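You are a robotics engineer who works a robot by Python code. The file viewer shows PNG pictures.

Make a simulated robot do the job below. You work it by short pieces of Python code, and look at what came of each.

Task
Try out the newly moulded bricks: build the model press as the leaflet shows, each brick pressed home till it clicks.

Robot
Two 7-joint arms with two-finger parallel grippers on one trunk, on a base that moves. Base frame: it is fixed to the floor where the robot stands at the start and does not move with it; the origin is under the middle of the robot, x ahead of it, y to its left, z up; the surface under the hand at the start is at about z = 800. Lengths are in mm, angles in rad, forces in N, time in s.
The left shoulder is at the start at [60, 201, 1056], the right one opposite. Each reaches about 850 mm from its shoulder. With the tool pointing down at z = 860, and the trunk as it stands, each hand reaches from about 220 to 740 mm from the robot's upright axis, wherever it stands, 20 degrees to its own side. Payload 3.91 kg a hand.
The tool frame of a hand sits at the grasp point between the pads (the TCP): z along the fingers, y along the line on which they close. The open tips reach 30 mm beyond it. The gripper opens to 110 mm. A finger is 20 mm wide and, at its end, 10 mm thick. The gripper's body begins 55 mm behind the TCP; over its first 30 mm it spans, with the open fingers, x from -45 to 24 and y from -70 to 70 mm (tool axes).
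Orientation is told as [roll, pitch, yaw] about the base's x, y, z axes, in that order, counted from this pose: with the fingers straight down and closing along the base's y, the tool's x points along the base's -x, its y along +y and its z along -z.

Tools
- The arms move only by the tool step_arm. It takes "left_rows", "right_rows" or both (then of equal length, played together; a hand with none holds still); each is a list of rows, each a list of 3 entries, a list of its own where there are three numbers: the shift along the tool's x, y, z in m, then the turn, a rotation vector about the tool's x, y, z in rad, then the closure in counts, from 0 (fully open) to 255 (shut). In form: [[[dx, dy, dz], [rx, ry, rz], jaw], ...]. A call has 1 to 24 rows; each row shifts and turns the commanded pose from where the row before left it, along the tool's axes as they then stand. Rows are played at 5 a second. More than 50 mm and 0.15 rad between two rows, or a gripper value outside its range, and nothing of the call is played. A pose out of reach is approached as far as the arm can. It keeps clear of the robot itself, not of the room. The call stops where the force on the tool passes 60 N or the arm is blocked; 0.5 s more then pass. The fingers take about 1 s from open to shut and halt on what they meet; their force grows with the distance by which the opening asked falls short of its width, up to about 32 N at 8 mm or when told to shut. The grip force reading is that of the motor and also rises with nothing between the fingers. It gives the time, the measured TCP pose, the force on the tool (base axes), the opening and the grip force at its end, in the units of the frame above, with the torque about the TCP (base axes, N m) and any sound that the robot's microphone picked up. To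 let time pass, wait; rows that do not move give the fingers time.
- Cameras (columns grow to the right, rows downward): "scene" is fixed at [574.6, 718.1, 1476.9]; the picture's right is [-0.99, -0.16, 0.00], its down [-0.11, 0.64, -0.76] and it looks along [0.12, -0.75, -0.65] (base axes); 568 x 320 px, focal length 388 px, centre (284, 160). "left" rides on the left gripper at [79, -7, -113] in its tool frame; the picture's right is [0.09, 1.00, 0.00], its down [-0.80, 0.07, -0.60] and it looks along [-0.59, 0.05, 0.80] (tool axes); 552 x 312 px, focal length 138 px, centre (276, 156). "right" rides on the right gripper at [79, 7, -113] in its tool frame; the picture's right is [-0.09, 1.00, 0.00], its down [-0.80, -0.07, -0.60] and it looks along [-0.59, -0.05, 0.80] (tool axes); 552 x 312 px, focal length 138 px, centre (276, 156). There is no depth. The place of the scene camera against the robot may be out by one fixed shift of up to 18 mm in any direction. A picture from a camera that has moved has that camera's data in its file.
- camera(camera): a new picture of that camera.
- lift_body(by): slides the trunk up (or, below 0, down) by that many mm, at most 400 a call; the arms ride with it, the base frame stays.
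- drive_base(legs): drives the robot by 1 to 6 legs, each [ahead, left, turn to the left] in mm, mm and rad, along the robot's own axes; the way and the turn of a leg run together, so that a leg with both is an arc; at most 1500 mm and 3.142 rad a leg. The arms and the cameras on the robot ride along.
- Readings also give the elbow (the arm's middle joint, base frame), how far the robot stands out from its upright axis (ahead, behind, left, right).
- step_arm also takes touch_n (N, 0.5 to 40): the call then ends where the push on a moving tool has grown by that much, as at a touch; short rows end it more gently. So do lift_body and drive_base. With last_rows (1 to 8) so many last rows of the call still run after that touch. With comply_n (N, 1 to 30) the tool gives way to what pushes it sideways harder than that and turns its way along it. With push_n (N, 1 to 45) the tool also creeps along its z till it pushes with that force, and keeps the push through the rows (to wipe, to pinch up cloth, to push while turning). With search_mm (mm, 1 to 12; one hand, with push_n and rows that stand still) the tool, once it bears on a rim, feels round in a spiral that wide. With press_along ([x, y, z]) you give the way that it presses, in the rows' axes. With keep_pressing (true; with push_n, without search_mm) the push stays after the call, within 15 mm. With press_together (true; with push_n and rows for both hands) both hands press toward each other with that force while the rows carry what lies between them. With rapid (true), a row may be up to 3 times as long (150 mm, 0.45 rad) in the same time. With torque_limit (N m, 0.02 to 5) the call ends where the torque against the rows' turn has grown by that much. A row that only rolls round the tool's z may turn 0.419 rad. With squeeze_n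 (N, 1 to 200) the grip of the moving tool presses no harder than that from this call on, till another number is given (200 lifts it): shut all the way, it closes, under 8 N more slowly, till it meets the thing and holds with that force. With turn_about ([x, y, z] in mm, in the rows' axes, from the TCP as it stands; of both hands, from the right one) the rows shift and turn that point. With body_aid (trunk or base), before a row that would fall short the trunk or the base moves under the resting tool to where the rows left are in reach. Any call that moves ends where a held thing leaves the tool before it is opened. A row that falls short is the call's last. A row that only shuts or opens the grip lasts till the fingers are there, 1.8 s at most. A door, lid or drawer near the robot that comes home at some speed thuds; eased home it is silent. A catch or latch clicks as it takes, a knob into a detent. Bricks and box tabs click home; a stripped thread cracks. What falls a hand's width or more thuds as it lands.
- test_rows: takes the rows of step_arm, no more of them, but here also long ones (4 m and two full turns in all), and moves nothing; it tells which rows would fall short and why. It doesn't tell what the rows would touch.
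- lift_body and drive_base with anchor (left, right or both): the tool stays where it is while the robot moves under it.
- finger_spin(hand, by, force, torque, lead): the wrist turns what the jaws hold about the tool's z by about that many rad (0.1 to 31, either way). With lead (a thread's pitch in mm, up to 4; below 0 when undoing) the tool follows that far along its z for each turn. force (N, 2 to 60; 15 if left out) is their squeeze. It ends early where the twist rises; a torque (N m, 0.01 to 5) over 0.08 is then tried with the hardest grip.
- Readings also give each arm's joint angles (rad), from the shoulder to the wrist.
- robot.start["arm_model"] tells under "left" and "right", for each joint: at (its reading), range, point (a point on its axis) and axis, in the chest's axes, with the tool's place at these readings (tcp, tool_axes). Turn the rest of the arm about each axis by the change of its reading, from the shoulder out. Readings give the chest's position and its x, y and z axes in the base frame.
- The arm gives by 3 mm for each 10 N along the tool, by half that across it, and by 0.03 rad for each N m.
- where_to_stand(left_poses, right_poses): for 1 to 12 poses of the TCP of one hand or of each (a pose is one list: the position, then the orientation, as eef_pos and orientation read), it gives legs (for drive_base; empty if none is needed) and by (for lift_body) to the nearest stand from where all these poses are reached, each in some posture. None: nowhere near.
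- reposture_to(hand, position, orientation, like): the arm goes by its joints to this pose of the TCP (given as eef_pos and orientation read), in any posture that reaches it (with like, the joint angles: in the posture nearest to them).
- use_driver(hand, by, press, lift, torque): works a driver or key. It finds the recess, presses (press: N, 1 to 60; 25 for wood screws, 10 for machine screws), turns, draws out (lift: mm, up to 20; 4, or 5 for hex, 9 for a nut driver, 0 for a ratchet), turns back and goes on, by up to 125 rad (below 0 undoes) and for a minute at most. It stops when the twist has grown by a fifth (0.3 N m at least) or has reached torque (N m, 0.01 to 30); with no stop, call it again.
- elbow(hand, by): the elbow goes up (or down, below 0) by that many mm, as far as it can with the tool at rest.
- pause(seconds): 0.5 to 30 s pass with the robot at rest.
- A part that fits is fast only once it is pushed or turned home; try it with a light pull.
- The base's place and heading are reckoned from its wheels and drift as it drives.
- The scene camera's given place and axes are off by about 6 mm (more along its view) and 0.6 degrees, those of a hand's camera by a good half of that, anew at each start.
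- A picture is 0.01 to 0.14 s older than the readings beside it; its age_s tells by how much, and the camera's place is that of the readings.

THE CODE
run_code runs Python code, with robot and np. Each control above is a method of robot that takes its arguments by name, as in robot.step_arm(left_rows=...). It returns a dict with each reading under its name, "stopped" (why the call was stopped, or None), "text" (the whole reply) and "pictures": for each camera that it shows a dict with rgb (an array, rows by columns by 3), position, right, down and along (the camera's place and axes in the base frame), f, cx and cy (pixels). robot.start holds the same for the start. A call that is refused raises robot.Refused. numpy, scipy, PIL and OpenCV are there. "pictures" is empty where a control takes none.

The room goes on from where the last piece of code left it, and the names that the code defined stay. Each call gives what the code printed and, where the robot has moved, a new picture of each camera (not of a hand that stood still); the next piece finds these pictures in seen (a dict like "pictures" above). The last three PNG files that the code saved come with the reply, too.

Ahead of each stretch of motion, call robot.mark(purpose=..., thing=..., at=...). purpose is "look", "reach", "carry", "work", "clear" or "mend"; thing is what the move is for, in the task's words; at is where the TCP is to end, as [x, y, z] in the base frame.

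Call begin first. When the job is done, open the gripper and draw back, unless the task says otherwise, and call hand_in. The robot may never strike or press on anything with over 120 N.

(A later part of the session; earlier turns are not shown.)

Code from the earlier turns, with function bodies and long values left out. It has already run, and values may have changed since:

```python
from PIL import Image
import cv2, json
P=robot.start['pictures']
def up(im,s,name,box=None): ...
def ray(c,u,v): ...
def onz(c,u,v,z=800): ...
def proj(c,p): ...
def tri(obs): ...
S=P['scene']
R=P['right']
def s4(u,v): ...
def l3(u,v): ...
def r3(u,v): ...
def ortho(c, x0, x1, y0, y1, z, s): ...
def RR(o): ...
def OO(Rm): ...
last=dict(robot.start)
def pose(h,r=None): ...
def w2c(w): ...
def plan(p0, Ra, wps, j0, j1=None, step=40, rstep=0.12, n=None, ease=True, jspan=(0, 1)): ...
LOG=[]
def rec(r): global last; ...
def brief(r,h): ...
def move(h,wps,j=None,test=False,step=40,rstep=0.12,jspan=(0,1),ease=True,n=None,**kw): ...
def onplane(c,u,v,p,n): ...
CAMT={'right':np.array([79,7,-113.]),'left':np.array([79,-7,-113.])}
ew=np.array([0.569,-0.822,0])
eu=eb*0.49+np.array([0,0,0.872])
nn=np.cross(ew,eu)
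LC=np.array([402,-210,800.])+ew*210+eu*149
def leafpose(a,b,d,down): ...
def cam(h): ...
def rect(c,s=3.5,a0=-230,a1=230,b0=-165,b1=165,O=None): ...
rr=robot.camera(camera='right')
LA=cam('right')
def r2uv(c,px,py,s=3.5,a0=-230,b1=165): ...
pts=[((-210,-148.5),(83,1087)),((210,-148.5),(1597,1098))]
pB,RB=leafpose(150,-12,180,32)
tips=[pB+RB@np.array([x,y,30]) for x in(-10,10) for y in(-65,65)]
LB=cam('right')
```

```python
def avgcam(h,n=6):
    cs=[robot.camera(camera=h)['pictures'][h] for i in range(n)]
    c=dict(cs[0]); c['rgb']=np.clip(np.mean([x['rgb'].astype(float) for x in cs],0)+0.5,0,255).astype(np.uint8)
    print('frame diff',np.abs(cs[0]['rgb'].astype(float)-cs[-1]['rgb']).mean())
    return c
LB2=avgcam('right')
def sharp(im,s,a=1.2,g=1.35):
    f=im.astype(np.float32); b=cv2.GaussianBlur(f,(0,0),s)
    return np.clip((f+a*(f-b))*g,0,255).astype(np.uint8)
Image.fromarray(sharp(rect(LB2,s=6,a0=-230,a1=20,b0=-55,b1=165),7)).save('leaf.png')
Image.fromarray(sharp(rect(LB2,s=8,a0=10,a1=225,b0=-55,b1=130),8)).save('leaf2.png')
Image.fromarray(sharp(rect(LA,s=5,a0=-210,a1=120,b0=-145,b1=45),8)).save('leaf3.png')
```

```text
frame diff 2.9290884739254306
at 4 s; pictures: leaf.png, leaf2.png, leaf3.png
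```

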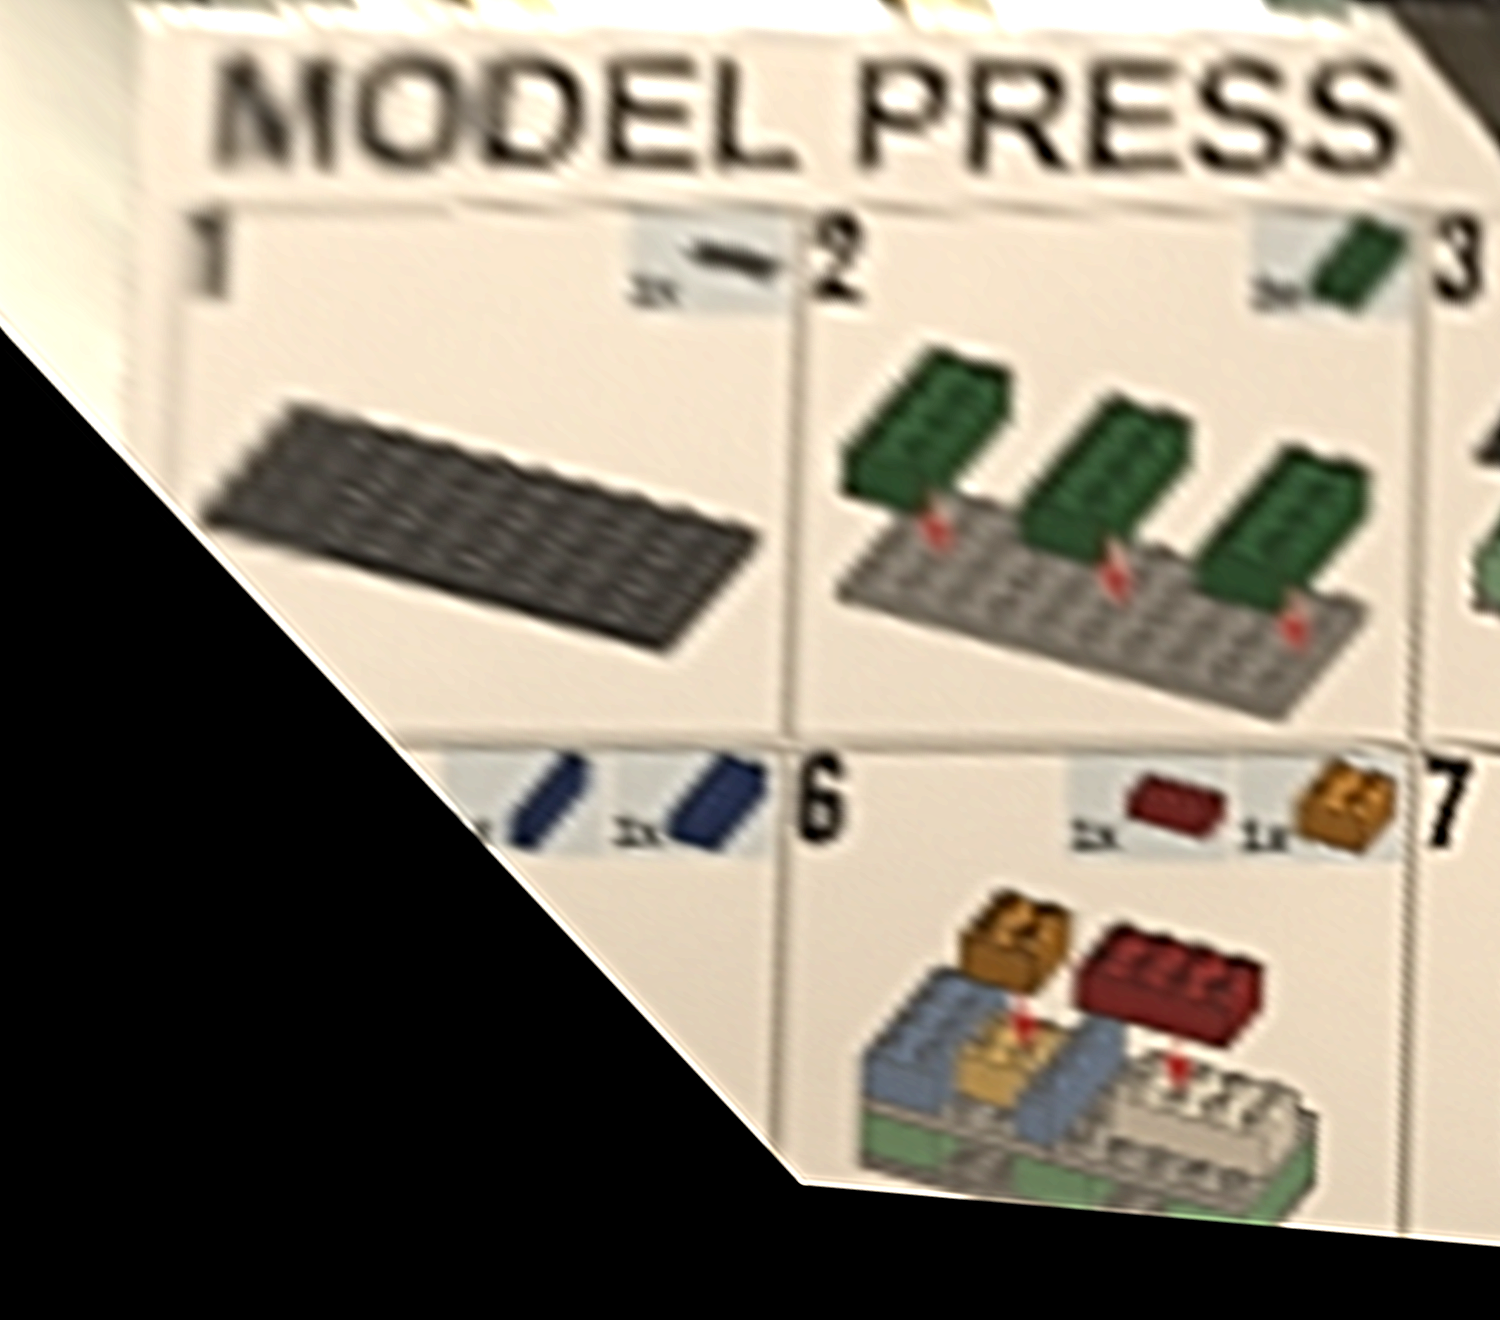

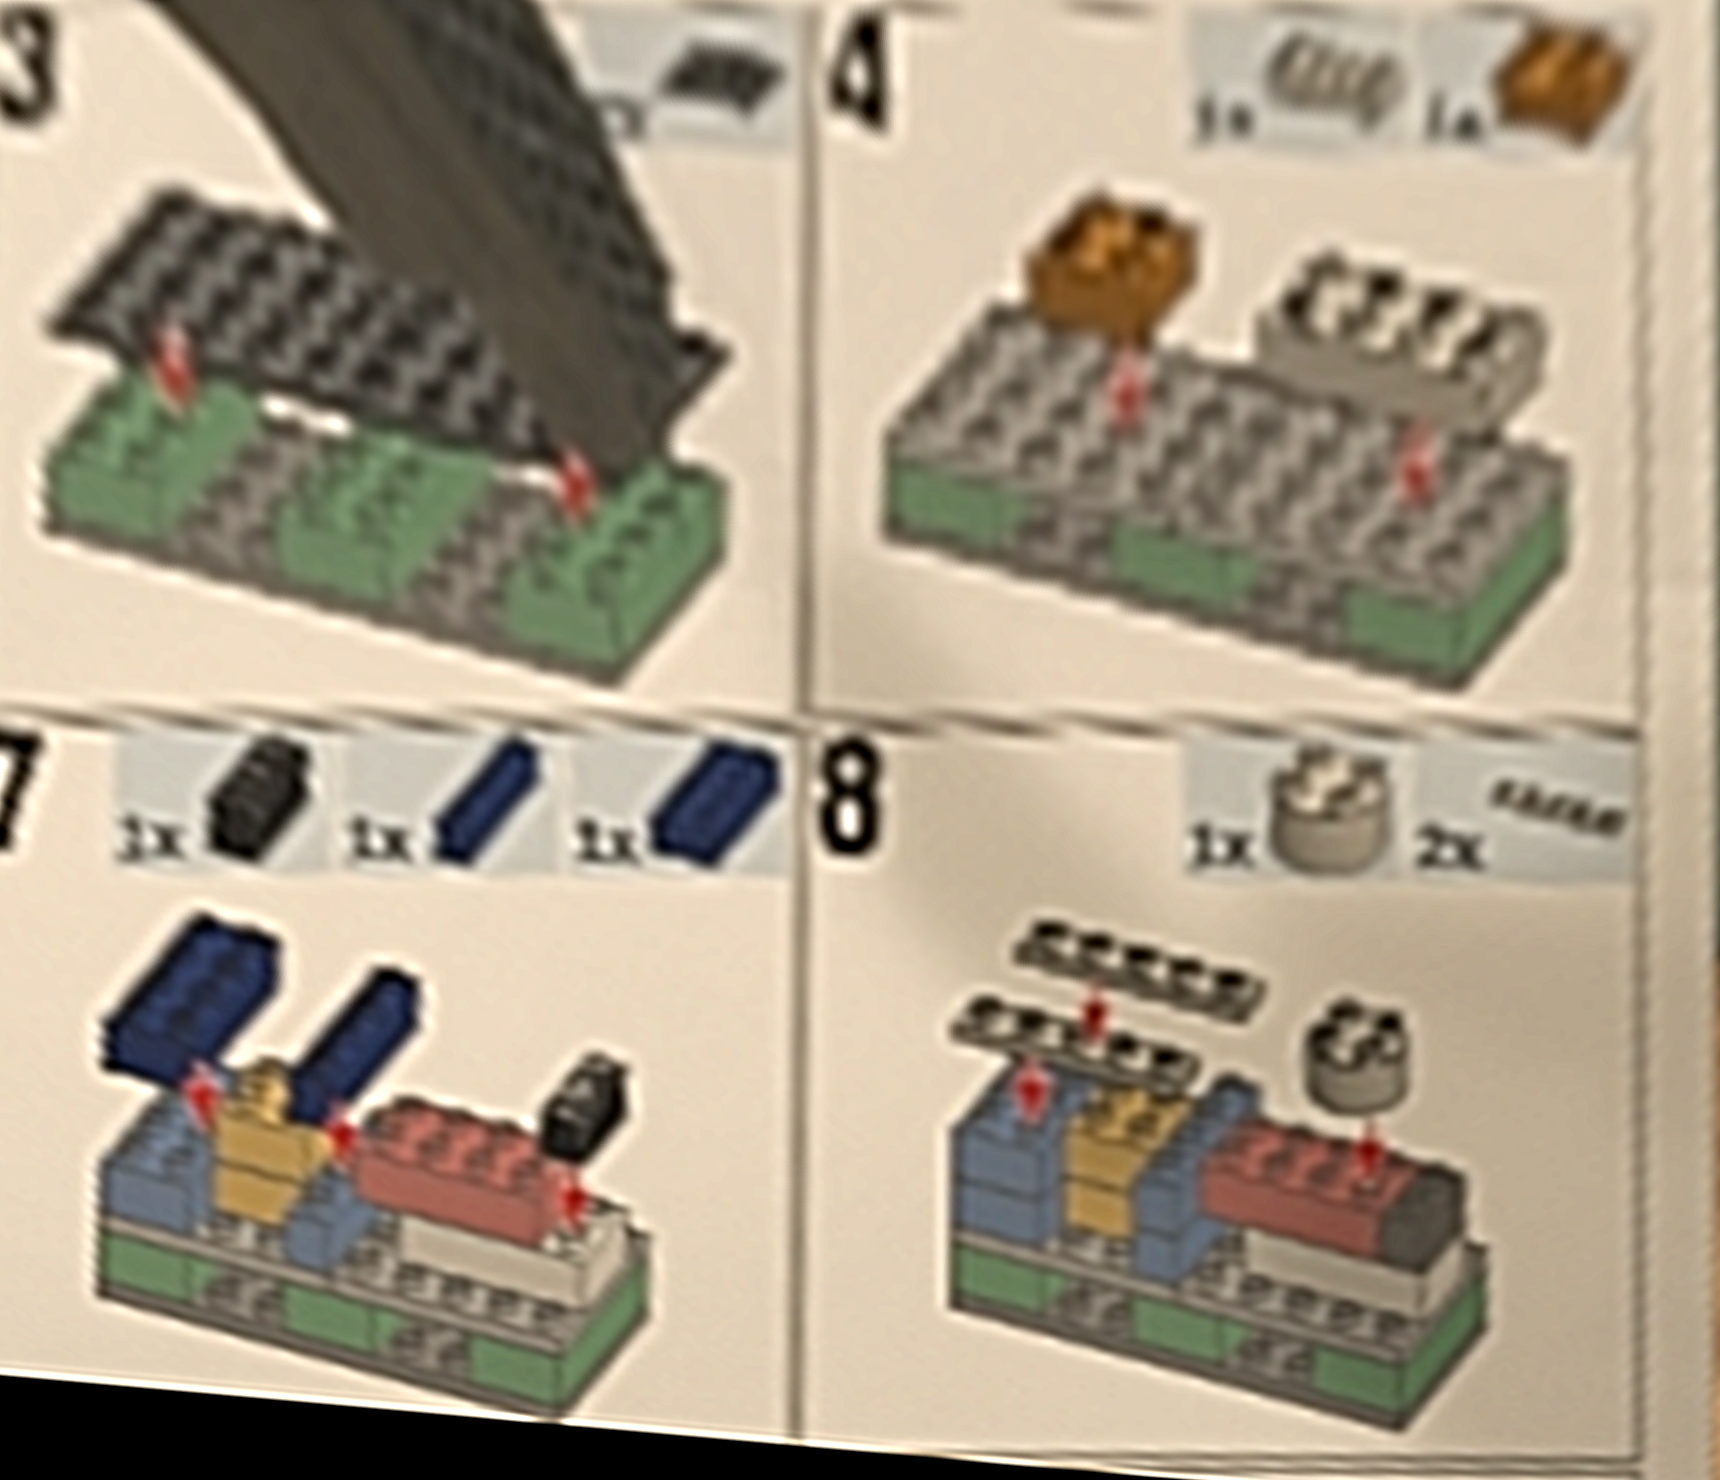

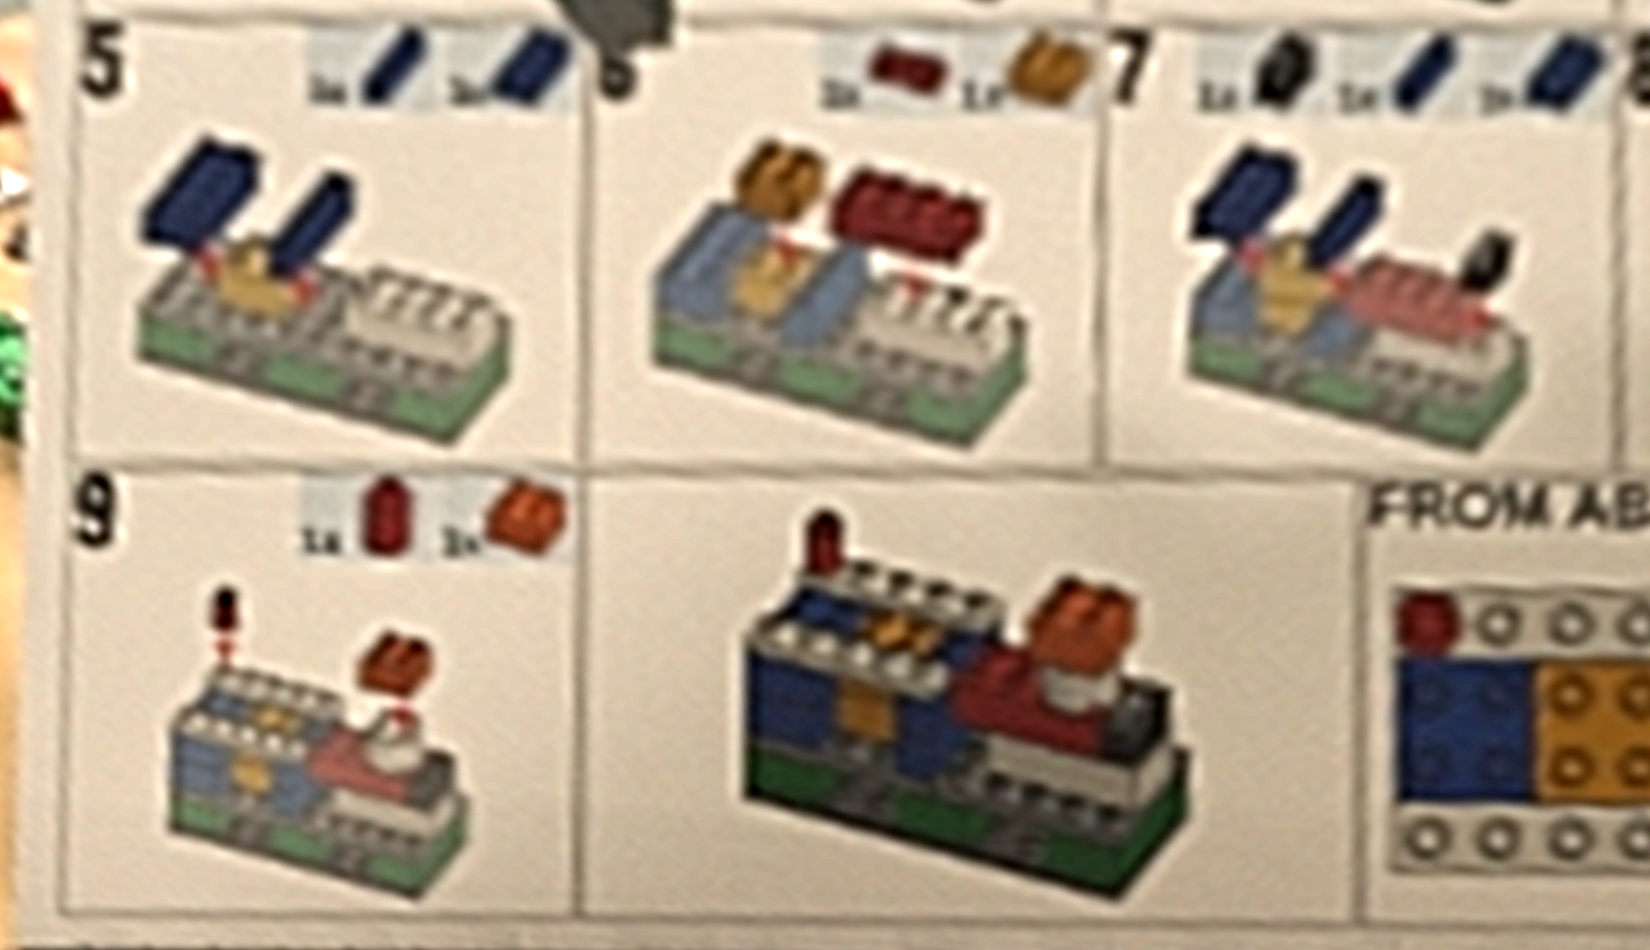

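```python
def ps(x,y,z,yaw=0,pitch=0): return [x,y,z,0,pitch,yaw]
for nm,kw in dict(
  far=dict(left_poses=[ps(897,85,832,-0.35)]),
  farlean=dict(left_poses=[ps(897,85,832,-0.35,-0.35)]),
  b=dict(left_poses=[ps(845,180,832,-0.3)]),
  w=dict(right_poses=[ps(825,-275,832,0.3)]),
  g=dict(left_poses=[ps(711,15,832,0)]),
  ).items():
    try:
        r=robot.where_to_stand(**kw); print(nm,r['text'])
    except Exception as e: print(nm,e)
for uv in [(497,140),(497,160),(503,200),(516,235),(530,262),(550,290),(567,312)]:
    print(uv,[onplane(S,*uv,np.array([0,y,0]),np.array([0,1,0])) for y in (0,60,140)])
for uv in [(293,43),(270,43),(250,25),(335,25),(325,49),(345,46),(195,95),(178,100)]:
    print(uv,[onz(R,*uv,z) for z in (0,100,300)])
up(P['right']['rgb'],6,'r.png',(150,0,400,130))
up(P['scene']['rgb'],5,'s.png',(350,0,568,320))
```

```text
far legs: [[300.0, -150.0, 0.0], [0.0, 0.0, -0.262]]
by: -200.0
farlean legs: [[300.0, -150.0, 0.0]]
by: -200.0
b legs: [[300.0, -150.0, 0.0], [0.0, 0.0, -0.262]]
by: -200.0
w legs: [[300.0, -150.0, 0.0]]
by: -200.0
g legs: [[225.0, -75.0, 0.0]]
by: -200.0
(497, 140) [array([237.,   0., 978.]), array([ 265.2,   60. , 1019.6]), array([ 302.8,  140. , 1075.2])]
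(497, 160) [array([219.2,   0. , 925. ]), array([248.9,  60. , 971.1]), array([ 288.5,  140. , 1032.6])]
(503, 200) [array([166.2,   0. , 807.7]), array([200.3,  60. , 863.6]), array([245.8, 140. , 938.1])]
(516, 235) [array([ 94.9,   0. , 691.8]), array([134.9,  60. , 757.4]), array([188.4, 140. , 844.8])]
(530, 262) [array([ 23.2,   0. , 592.5]), array([ 69.3,  60. , 666.4]), array([130.7, 140. , 764.9])]
(550, 290) [array([-73.2,   0. , 480.6]), array([-19.1,  60. , 563.9]), array([ 53.1, 140. , 674.9])]
(567, 312) [array([-160.3,    0. ,  384.2]), array([-98.9,  60. , 475.5]), array([-17. , 140. , 597.2])]
(293, 43) [array([235.9,  19.3,   0. ]), array([239.9,   9.3, 100. ]), array([248.1, -10.6, 300. ])]
(270, 43) [array([ 222.2, -131.5,    0. ]), array([ 227.5, -128.6,  100. ]), array([ 237.9, -122.8,  300. ])]
(250, 25) [array([ 124.9, -245.1,    0. ]), array([ 138.5, -232.6,  100. ]), array([ 165.5, -207.4,  300. ])]
(335, 25) [array([172.4, 280.5,   0. ]), array([181.9, 248.3, 100. ]), array([200.9, 183.9, 300. ])]
(325, 49) [array([286.5, 232.7,   0. ]), array([286.3, 204.6, 100. ]), array([285.8, 148.3, 300. ])]
(345, 46) [array([282.5, 363.3,   0. ]), array([282.6, 324. , 100. ]), array([282.8, 245.5, 300. ])]
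(195, 95) [array([ 487.4, -762.9,    0. ]), array([ 470. , -706.2,  100. ]), array([ 435.4, -592.9,  300. ])]
(178, 100) [array([ 511.7, -916.9,    0. ]), array([ 492.3, -847.2,  100. ]), array([ 453.5, -707.6,  300. ])]
at 4 s; pictures: scene, r.png, s.png
```

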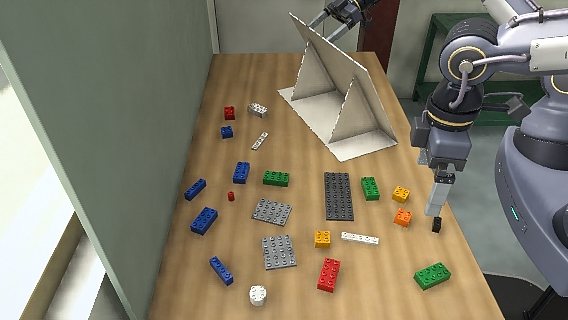

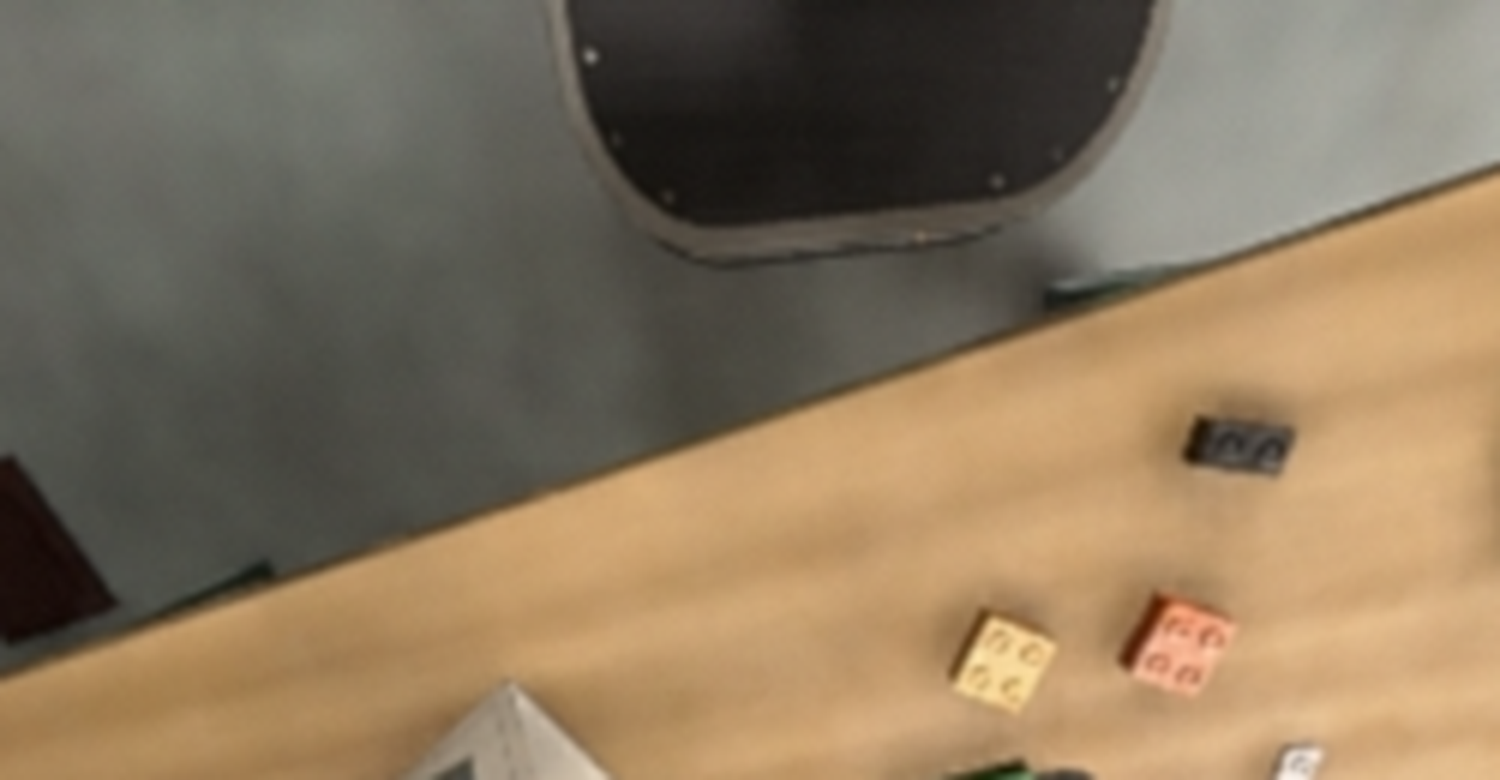

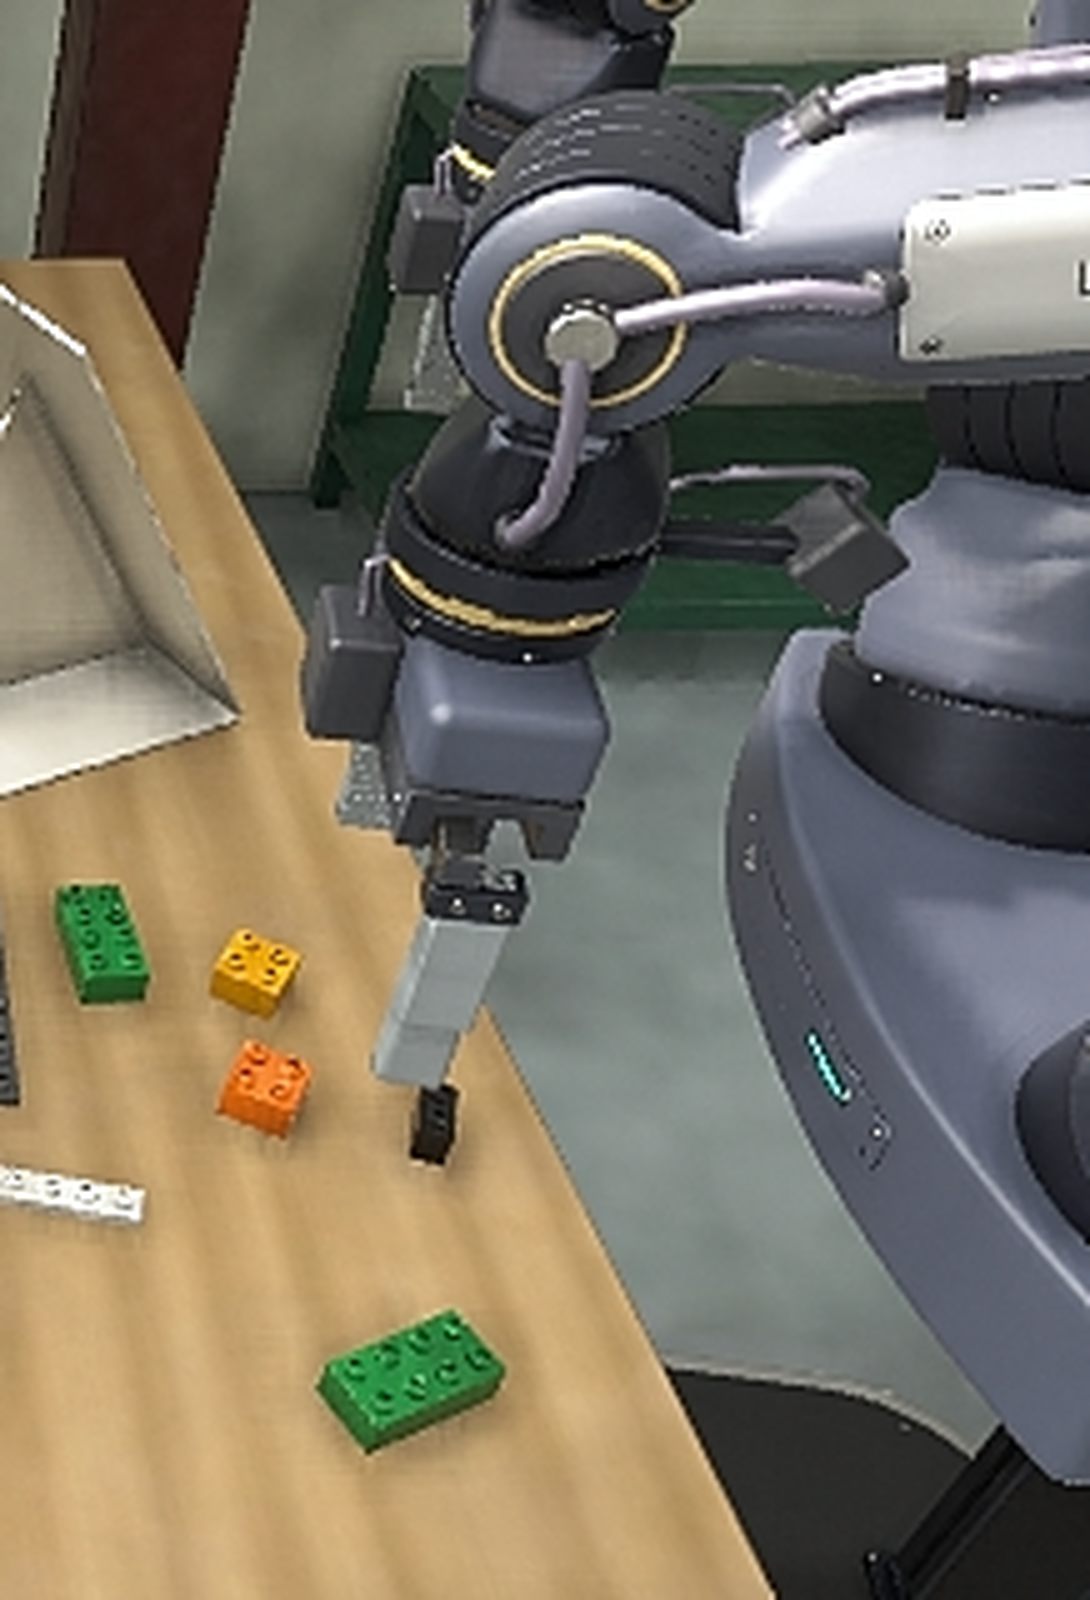

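```python
import time
src=r'''
import numpy as np, cv2
from scipy.spatial.transform import Rotation as Rot
from PIL import Image
G=dict(p=16.0,hb=19.2,hp=6.4,sr=4.8,sh=3.6,gap=0.1)
def T(p=(0,0,0),R=None):
    M=np.eye(4); M[:3,3]=p
    if R is not None: M[:3,:3]=R
    return M
def Rz(a): return np.array([[np.cos(a),-np.sin(a),0],[np.sin(a),np.cos(a),0],[0,0,1.]])
def Txy(x,y,z,a): return T((x,y,z),Rz(a))
def D6(d): return T(d[:3],Rot.from_rotvec(d[3:]).as_matrix())
def L6(M): return np.r_[M[:3,3],Rot.from_matrix(M[:3,:3]).as_rotvec()]
inv=np.linalg.inv
def camT(c):
    M=np.array([c['right'],c['down'],c['along']],float).T
    U,_,V=np.linalg.svd(M)
    return T(c['position'],U@V)
class Part:
    def __init__(s,name,nx,ny,plate=False,rnd=False):
        s.name=name;s.nx=nx;s.ny=ny;s.plate=plate;s.rnd=rnd
    @property
    def h(s): return G['hp'] if s.plate else G['hb']
    def prisms(s):
        a=s.nx*G['p']/2-G['gap'];b=s.ny*G['p']/2-G['gap']
        if s.rnd:
            t=np.arange(24)*np.pi/12; body=np.c_[np.cos(t),np.sin(t)]*a
        else: body=np.array([[a,-b],[a,b],[-a,b],[-a,-b]])
        t=np.arange(12)*np.pi/6; ring=np.c_[np.cos(t),np.sin(t)]*G['sr']
        st=[np.array([(i-(s.nx-1)/2)*G['p'],(j-(s.ny-1)/2)*G['p']]) for i in range(s.nx) for j in range(s.ny)]
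        return body,ring,st
NL=16
def pj(M,K,P):
    q=P@M[:3,:3].T+M[:3,3]; z=np.maximum(q[...,2],5)
    return np.stack([K[1]+K[0]*q[...,0]/z,K[2]+K[0]*q[...,1]/z],-1)
def render(items,M,K,roi,ss=4,studs=True):
    # items: [(part,T in group frame)], M: group->camera
    x0,y0,x1,y1=roi; lab=np.zeros(((y1-y0)*ss,(x1-x0)*ss),np.uint16)
    cp=inv(M)[:3,3]; jobs=[]
    for k,(pt,Tp) in enumerate(items):
        body,ring,st=pt.prisms(); Mp=M@Tp; cl=inv(Mp)[:3,3]; z=Tp[2,3]
        q=np.clip(cl[:2],body.min(0),body.max(0)); 
        jobs.append((round(z+pt.h,1),0,-np.linalg.norm(cl[:2]-q),k,Mp,cl,body,0,pt.h,1+k*NL,8 if pt.rnd else 4))
        if studs:
            for c in st: jobs.append((round(z+pt.h,1),1,-np.linalg.norm(cl[:2]-c),k,Mp,cl,ring+c,pt.h,pt.h+G['sh'],1+k*NL+9,6))
    jobs.sort(key=lambda j:j[:3])
    off=np.array([x0,y0])
    for _,_,_,k,Mp,cl,poly,za,zb,l0,ns in jobs:
        n=len(poly)
        uv=pj(Mp,K,np.r_[np.c_[poly,np.full(n,za)],np.c_[poly,np.full(n,zb)]])
        uv=np.round(np.clip(((uv-off)*ss-0.5),-20000,20000)*16).astype(np.int32)
        nx=np.roll(poly,-1,0);e=nx-poly; nrm=np.c_[e[:,1],-e[:,0]]
        vis=((cl[:2]-poly)*nrm).sum(1)>0
        for i in np.nonzero(vis)[0]:
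            j=(i+1)%n
            cv2.fillConvexPoly(lab,uv[[i,j,j+n,i+n]],int(l0+1+i*ns//n),8,4)
        if cl[2]>zb: cv2.fillConvexPoly(lab,uv[n:],int(l0),8,4)
    return lab
def down(f,ss,sig):
    g=cv2.resize(f,(f.shape[1]//ss,f.shape[0]//ss),interpolation=cv2.INTER_AREA)
    return cv2.GaussianBlur(g,(0,0),sig) if sig>0 else g
def bbox(items,M,K,shape,m=6):
    uv=[]
    for pt,Tp in items:
        b=pt.prisms()[0];n=len(b)
        uv.append(pj(M@Tp,K,np.r_[np.c_[b,np.zeros(n)],np.c_[b,np.full(n,pt.h+G['sh'])]]))
    uv=np.concatenate(uv)
    return (int(max(0,uv[:,0].min()-m)),int(max(0,uv[:,1].min()-m)),int(min(shape[1],uv[:,0].max()+m+1)),int(min(shape[0],uv[:,1].max()+m+1)))
def patch(img,mask,items,M,K,sig=0.7,pre=0,ss=6,dofs=range(6),band=3,rob=14.,show=False):
    # returns H,g (for M@D6(d)), cost, n
    roi=bbox(items,M,K,img.shape,m=6+int(2*pre)); x0,y0,x1,y1=roi
    if x1-x0<8 or y1-y0<8: return None
    I=img[y0:y1,x0:x1].astype(np.float32)
    if pre: I=cv2.GaussianBlur(I,(0,0),pre)
    sg=np.hypot(sig,pre)
    lab=render(items,M,K,roi,ss)
    fg=down((lab>0).astype(np.float32),ss,0)
    k=2*(band+int(2*pre))+1
    W=(cv2.dilate((fg>0.1).astype(np.uint8),cv2.getStructuringElement(cv2.MORPH_ELLIPSE,(k,k)))>0)&mask[y0:y1,x0:x1]
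    if (W&(fg>0.5)).sum()<12: return None
    ls=[l for l in np.unique(lab) if l>0]
    B=[down((lab==l).astype(np.float32),ss,sg) for l in ls]
    h,w=fg.shape; yy,xx=np.mgrid[:h,:w]; xx=(xx-w/2)/w*2; yy=(yy-h/2)/h*2
    foot=np.zeros((h,w),np.float32)
    zmin=min(Tp[2,3] for _,Tp in items)
    for pt,Tp in items:
        if Tp[2,3]<zmin+8:
            b=pt.prisms()[0]; uv=pj(M@Tp,K,np.c_[b,np.zeros(len(b))])-[x0,y0]-0.5
            cv2.fillConvexPoly(foot,np.round(uv*16).astype(np.int32),1.0,8,4)
    bgs=[np.ones((h,w)),xx,yy,xx*yy,xx*xx,yy*yy,cv2.GaussianBlur(foot,(0,0),4)]
    al=sum(B); 
    A=np.stack([b[W] for b in B]+[((1-al)*b)[W] for b in bgs]+[(al*xx)[W],(al*yy)[W]],1)
    y=I[W]; wt=np.ones(len(y))
    # ridge toward each part's mean colour
    nb=len(B); Rg=np.zeros((A.shape[1],A.shape[1]))
    own=np.array([(l-1)//NL for l in ls])
    for o in np.unique(own):
        ii=np.nonzero(own==o)[0]; Rg[np.ix_(ii,ii)]+=0.15*(np.eye(len(ii))-1/len(ii))
    Rg+=np.eye(A.shape[1])*1e-4
    for i in range(nb+1,A.shape[1]): Rg[i,i]+=0.3
    for it in range(3):
        N=(A*wt[:,None]).T@A+Rg
        C=np.linalg.solve(N,(A*wt[:,None]).T@y); r=y-A@C
        e=np.sqrt((r**2).mean(1)); wt=1/(1+(e/rob)**2)
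    lut=np.zeros((1+NL*len(items),3),np.float32)
    for o in np.unique(own): lut[1+o*NL:1+(o+1)*NL]=C[:nb][own==o].mean(0)
    lut[ls]=C[:nb]
    lut=np.c_[lut,np.r_[0,np.ones(len(lut)-1)]].astype(np.float32)
    bg=sum(b[...,None]*C[nb+i] for i,b in enumerate(bgs)); gr=xx[...,None]*C[-2]+yy[...,None]*C[-1]
    def syn(lb):
        f=down(lut[lb],ss,sg); return f[...,:3]+(1-f[...,3:])*bg+f[...,3:]*gr
    if show: return roi,I,syn(lab),W
    dist=np.linalg.norm(M[:3,3]); st=0.35*dist/K[0]
    rad=max(16,max(np.linalg.norm(Tp[:2,3])+8*max(pt.nx,pt.ny) for pt,Tp in items))
    J=np.zeros((len(y),3,6))
    for i in dofs:
        d=np.zeros(6); d[i]=st if i<3 else st/rad*1.3
        J[:,:,i]=(syn(render(items,M@D6(d),K,roi,ss))[W]-syn(render(items,M@D6(-d),K,roi,ss))[W])/(2*d[i])
    Jf=J.reshape(len(y),18); Jf=Jf-A@np.linalg.solve(N,(A*wt[:,None]).T@Jf); J=Jf.reshape(len(y),3,6)
    s2=max((wt*e**2).sum()/wt.sum(),9)*3*4*(1+pre*pre)
    H=np.einsum('n,nci,ncj->ij',wt,J,J)/s2; g=np.einsum('n,nci,nc->i',wt,J,r)/s2
    return H,g,float(np.log1p((e/rob)**2).mean()),len(y)
def hullfill(m,M,K,P):
    uv=pj(M,K,np.array(P,float)); hl=cv2.convexHull(np.round((uv-0.5)*16).astype(np.int32))
    cv2.fillConvexPoly(m,hl,1,8,4)
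def boxpts(x,y,z): return [[a,b,c] for a in x for b in y for c in z]
'''
open('bf.py','w').write(src); exec(src)
defs=dict(base=(10,4,1,0),g1=(4,2,0,0),g2=(4,2,0,0),g3=(4,2,0,0),grA=(5,4,1,0),grB=(5,4,1,0),y1=(2,2,0,0),y2=(2,2,0,0),w24=(4,2,0,0),b24A=(4,2,0,0),b24B=(4,2,0,0),b14A=(4,1,0,0),b14B=(4,1,0,0),red=(4,2,0,0),blk=(2,1,0,0),w15A=(5,1,1,0),w15B=(5,1,1,0),wr=(2,2,0,1),rr=(1,1,0,1),org=(2,2,0,0),sb=(2,2,0,0),sr=(3,2,0,0))
PT={k:Part(k,*v) for k,v in defs.items()}
# first guesses from the scene picture: two points on the top face along the long axis
gs=dict(base=((826,690),(840,876)),g1=((1155,1112),(1264,1066)),g2=((948,710),(970,782)),g3=((538,698),(636,704)),grA=((581,946),(606,1066)),grB=((508,828),(633,858)),y1=((1058,760),(1110,774)),y2=((741,945),(800,945)),w24=((480,420),(542,443)),b24A=((328,833),(267,913)),b24B=((455,651),(437,712)),b14A=((294,717),(228,778)),b14B=((330,1032),(401,1116)),red=((812,1037),(781,1143)),blk=((1235,872),(1224,908)),w15A=((546,533),(496,595)),w15B=((846,938),(996,962)),wr=((480,1168),(543,1168)),rr=((393,774),(415,774)),org=((1066,853),(1121,865)),sb=((366,520),(408,516)),sr=((396,428),(399,458)))
TZ=800.
POSE={}
for k,(a,b) in gs.items():
    z=TZ+PT[k].h+1
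    pa=onz(*s4(*a),z);pb=onz(*s4(*b),z);d=pb-pa
    POSE[k]=np.array([*(pa+pb)[:2]/2,np.arctan2(d[1],d[0])])
def Kof(c): return (c['f'],c['cx'],c['cy'])
def fitxy(c,Tc,items,q,z,mask=None,pres=(1.5,1.5,0.8,0,0,0),sig=0.7):
    q=np.array(q,float); mask=np.ones(c['rgb'].shape[:2],bool) if mask is None else mask
    for pre in pres:
        Tw=Txy(q[0],q[1],z,q[2])
        o=patch(c['rgb'],mask,items,inv(Tc)@Tw,Kof(c),sig=sig,pre=pre,dofs=(0,1,5))
        if o is None: return q,None,None
        ii=[0,1,5];H=o[0][np.ix_(ii,ii)]+np.diag([1e-2,1e-2,10]);d=np.linalg.solve(H,o[1][ii])
        q[:2]+=Rz(q[2])[:2,:2]@d[:2];q[2]+=d[2]
    return q,np.sqrt(np.diag(inv(H))),o[2]
S2=avgcam('scene',8)
t=time.time()
SP={}
for k in PT:
    q,sd,c=fitxy(S2,camT(S2),[(PT[k],np.eye(4))],POSE[k],TZ,sig=0.35)
    SP[k]=q; print(k,np.round(q,3).tolist(),np.round(sd,3).tolist(),round(c,2))
print(time.time()-t)
def overlay(c,Tc,groups,name,s=5,box=None,gain=1.0):
    im=c['rgb'];box=box or (0,0,im.shape[1],im.shape[0])
    big=np.array(Image.fromarray(np.clip(im[box[1]:box[3],box[0]:box[2]]*float(gain),0,255).astype(np.uint8)).resize(((box[2]-box[0])*s,(box[3]-box[1])*s),Image.LANCZOS))
    for items,Tw in groups:
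        lab=render(items,inv(Tc)@Tw,Kof(c),box,s).astype(int)
        sub=(lab-1)%NL; l2=np.where(lab==0,0,np.where(sub>9,-1,lab))
        for k,(pt,_) in enumerate(items):
            own=(lab>0)&((lab-1)//NL==k)
            if pt.rnd: l2[own&(sub>=1)&(sub<=8)]=1+k*NL+1
            l2[own&(sub>9)]=1+k*NL
        e=np.zeros(lab.shape,bool); e[1:]|=l2[1:]!=l2[:-1]; e[:,1:]|=l2[:,1:]!=l2[:,:-1]
        big[e]=(0.35*big[e]+0.65*np.array([0,255,255])).astype(np.uint8)
    if name: Image.fromarray(big).save(name)
    return big
overlay(S2,camT(S2),[([(PT[k],np.eye(4))],Txy(*SP[k][:2],TZ,SP[k][2])) for k in PT],'o.png',6,(175,95,460,315));
```

```text
frame diff 0.7932163292253521
base [553.664, 47.587, 1.687] [0.208, 0.141, 0.002] 0.65
g1 [358.091, 242.754, -2.568] [0.181, 0.126, 0.006] 0.64
g2 [478.581, 14.808, 1.791] [0.213, 0.179, 0.008] 0.54
g3 [710.076, 17.804, -3.152] [0.225, 0.182, 0.008] 0.47
grA [667.685, 230.25, 1.902] [0.087, 0.144, 0.003] 0.71
grB [701.134, 123.027, 2.981] [0.135, 0.127, 0.004] 0.74
y1 [405.148, 24.821, 2.702] [0.172, 0.232, 0.016] 0.53
y2 [579.438, 188.625, -3.021] [0.249, 0.16, 0.014] 0.53
w24 [821.356, -280.181, 2.586] [0.425, 0.291, 0.017] 0.83
b24A [844.957, 179.325, 1.321] [0.205, 0.173, 0.008] 0.49
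b24B [802.02, 10.181, 1.627] [0.277, 0.211, 0.009] 0.52
b14A [898.025, 87.325, 1.232] [0.277, 0.203, 0.009] 0.44
b14B [770.749, 298.346, 2.411] [0.157, 0.128, 0.006] 0.54
red [558.449, 272.639, 1.42] [0.144, 0.163, 0.006] 0.57
blk [332.668, 105.276, 1.382] [0.365, 0.199, 0.014] 0.61
w15A [784.77, -134.233, 1.325] [0.284, 0.16, 0.006] 0.68
w15B [499.618, 168.213, 3.088] [0.187, 0.096, 0.004] 0.54
wr [686.523, 340.042, -2.894] [0.101, 0.093, 0.011] 0.52
rr [806.333, 95.952, -3.054] [0.23, 0.307, 0.07] 0.26
org [404.607, 97.86, 2.771] [0.243, 0.298, 0.02] 0.61
sb [887.687, -151.89, -2.687] [0.383, 0.492, 0.028] 0.45
sr [905.997, -250.512, 1.879] [0.57, 0.377, 0.018] 0.37
7.5351197719573975
at 4 s; pictures: o.png
```

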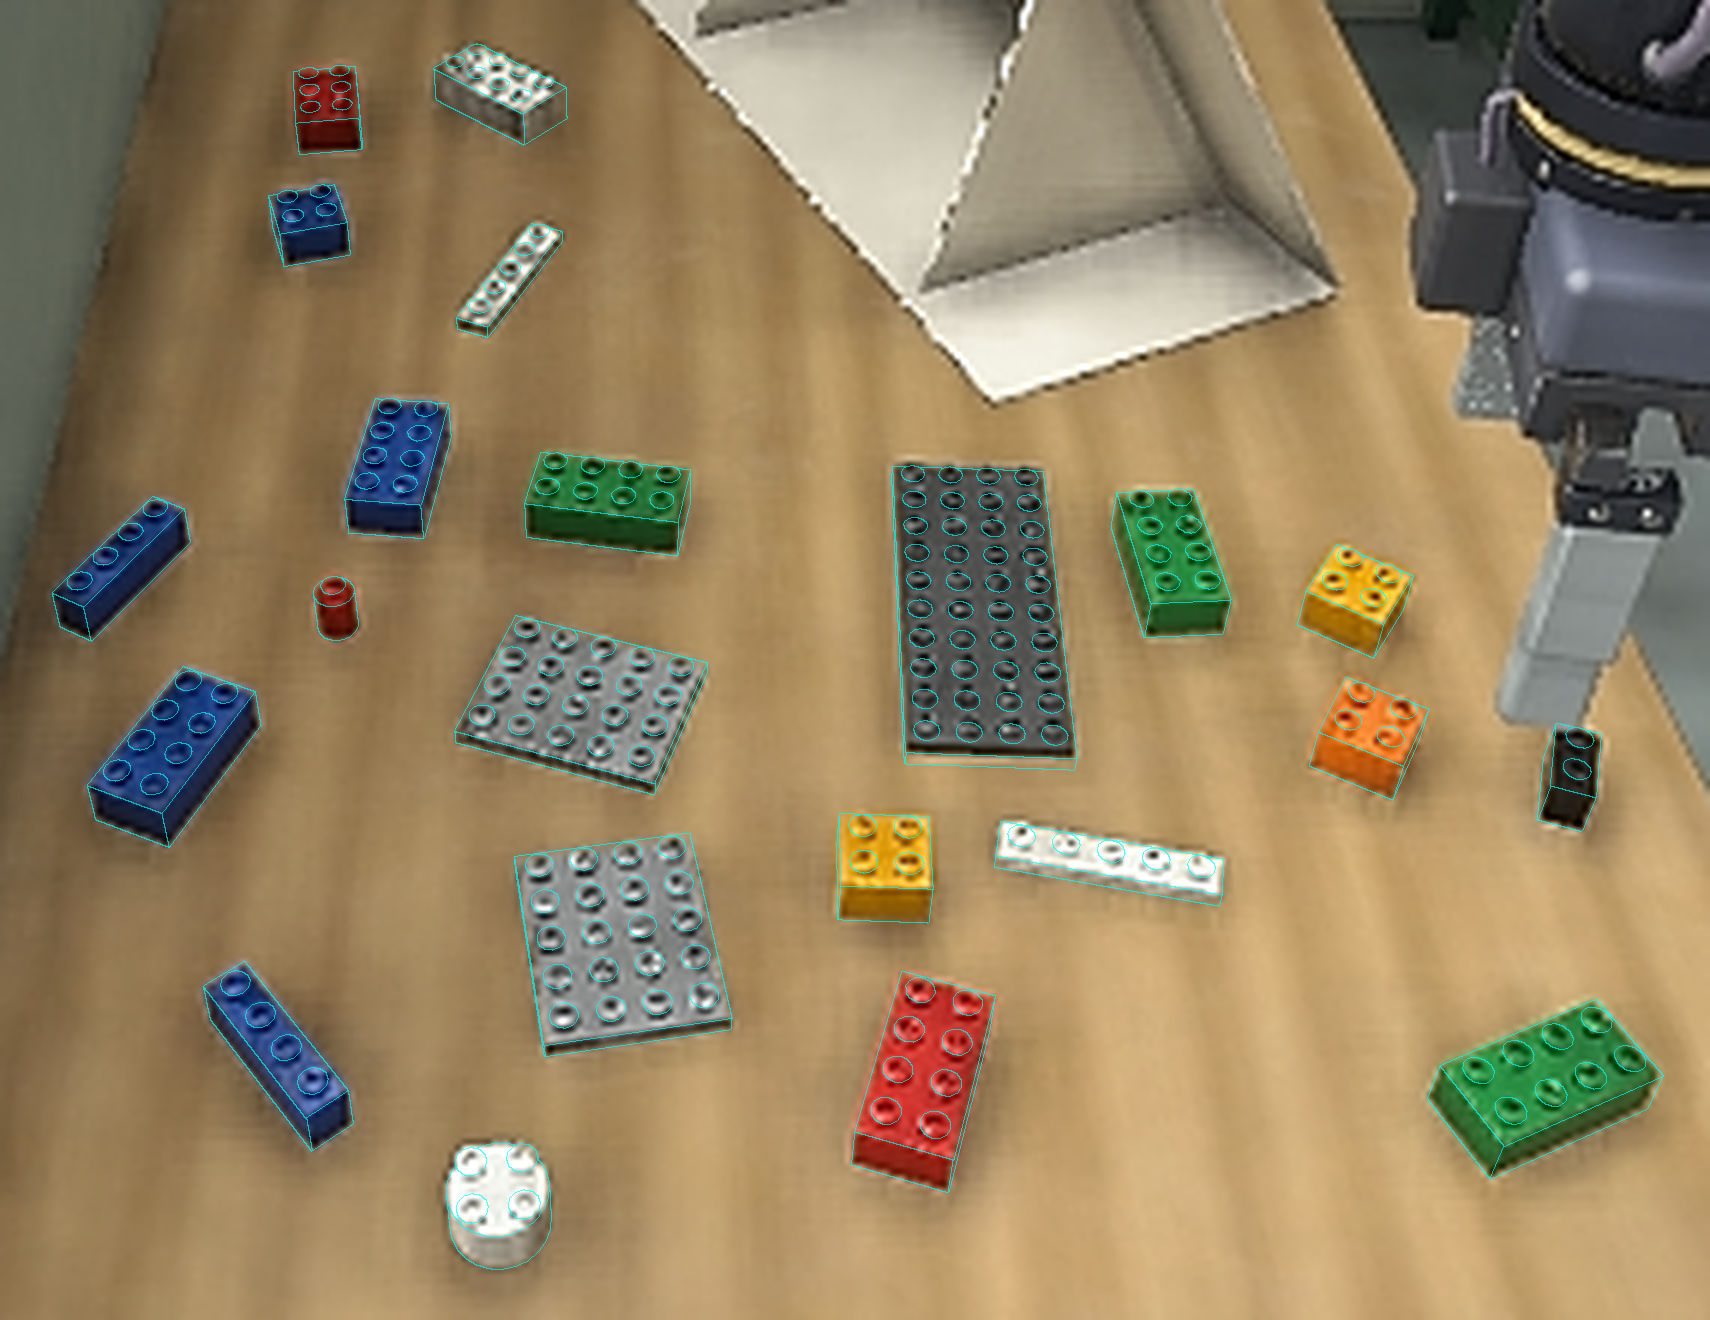

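```python
src=src.replace("""        if cl[2]>zb: cv2.fillConvexPoly(lab,uv[n:],int(l0),8,4)
""","""        if cl[2]>zb:
            cv2.fillConvexPoly(lab,uv[n:],int(l0),8,4)
            if ns==6 and G.get('hr',0)>0:
                cc=poly.mean(0); hv=pj(Mp,K,np.c_[cc+(poly-cc)*G['hr']/G['sr'],np.full(n,zb)])
                cv2.fillConvexPoly(lab,np.round(np.clip(((hv-off)*ss-0.5),-20000,20000)*16).astype(np.int32),int(l0+7),8,4)
""").replace("NL=16","NL=20").replace("gap=0.1)","gap=0.1,hr=3.0)")
open('bf.py','w').write(src); exec(src)
PT={k:Part(k,*v) for k,v in defs.items()}
def toolT(h,r=None):
    p,Rm=pose(h,r); return T(p,Rm)
NOM={h:inv(toolT(h,robot.start))@camT(P[h]) for h in('left','right')}
for h in NOM: print(h,np.round(NOM[h],4).tolist())
print(np.round(inv(toolT('right'))@camT(LB),4).tolist())
def gmask(h,Tct,w,dil=2,shape=(312,552)):
    # Tct: camera in tool
    m=np.zeros(shape,np.uint8); M=inv(Tct); K=(138.4,276,156)
    for s in(-1,1):
        hullfill(m,M,K,boxpts((-10,10),(s*w/2,s*(w/2+10)),(30,0)))
        hullfill(m,M,K,boxpts((-11,11),(s*w/2,s*(w/2+14)),(3,-55)))
    hullfill(m,M,K,boxpts((-45,24),(-72,72),(-55,-85)))
    m[215:,90:445]=1
    return m
for h in('left','right'):
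    m=gmask(h,NOM[h],110)
    big=overlay(P[h],camT(P[h]),[([(PT[k],np.eye(4))],Txy(*SP[k][:2],TZ,SP[k][2])) for k in PT],None,4,(80,0,460,230))
    mb=cv2.resize(m[0:230,80:460],None,fx=4,fy=4,interpolation=cv2.INTER_NEAREST)
    big[cv2.morphologyEx(mb,cv2.MORPH_GRADIENT,np.ones((2,2),np.uint8))>0]=(255,0,0)
    Image.fromarray(big).save(h+'.png')
```

```text
left [[0.0892, -0.7994, -0.5941, 78.2171], [0.996, 0.0715, 0.0533, -7.978], [-0.0002, -0.5965, 0.8026, -112.4438], [0.0, 0.0, 0.0, 1.0]]
right [[-0.091, -0.801, -0.5917, 78.8064], [0.9958, -0.0739, -0.0531, 5.7665], [-0.0012, -0.5941, 0.8044, -112.2271], [0.0, 0.0, 0.0, 1.0]]
[[-0.0881, -0.8016, -0.5914, 77.712], [0.9961, -0.0717, -0.0512, 6.1799], [-0.0014, -0.5936, 0.8048, -113.794], [0.0, 0.0, 0.0, 1.0]]
at 4 s; pictures: left.png, right.png
```

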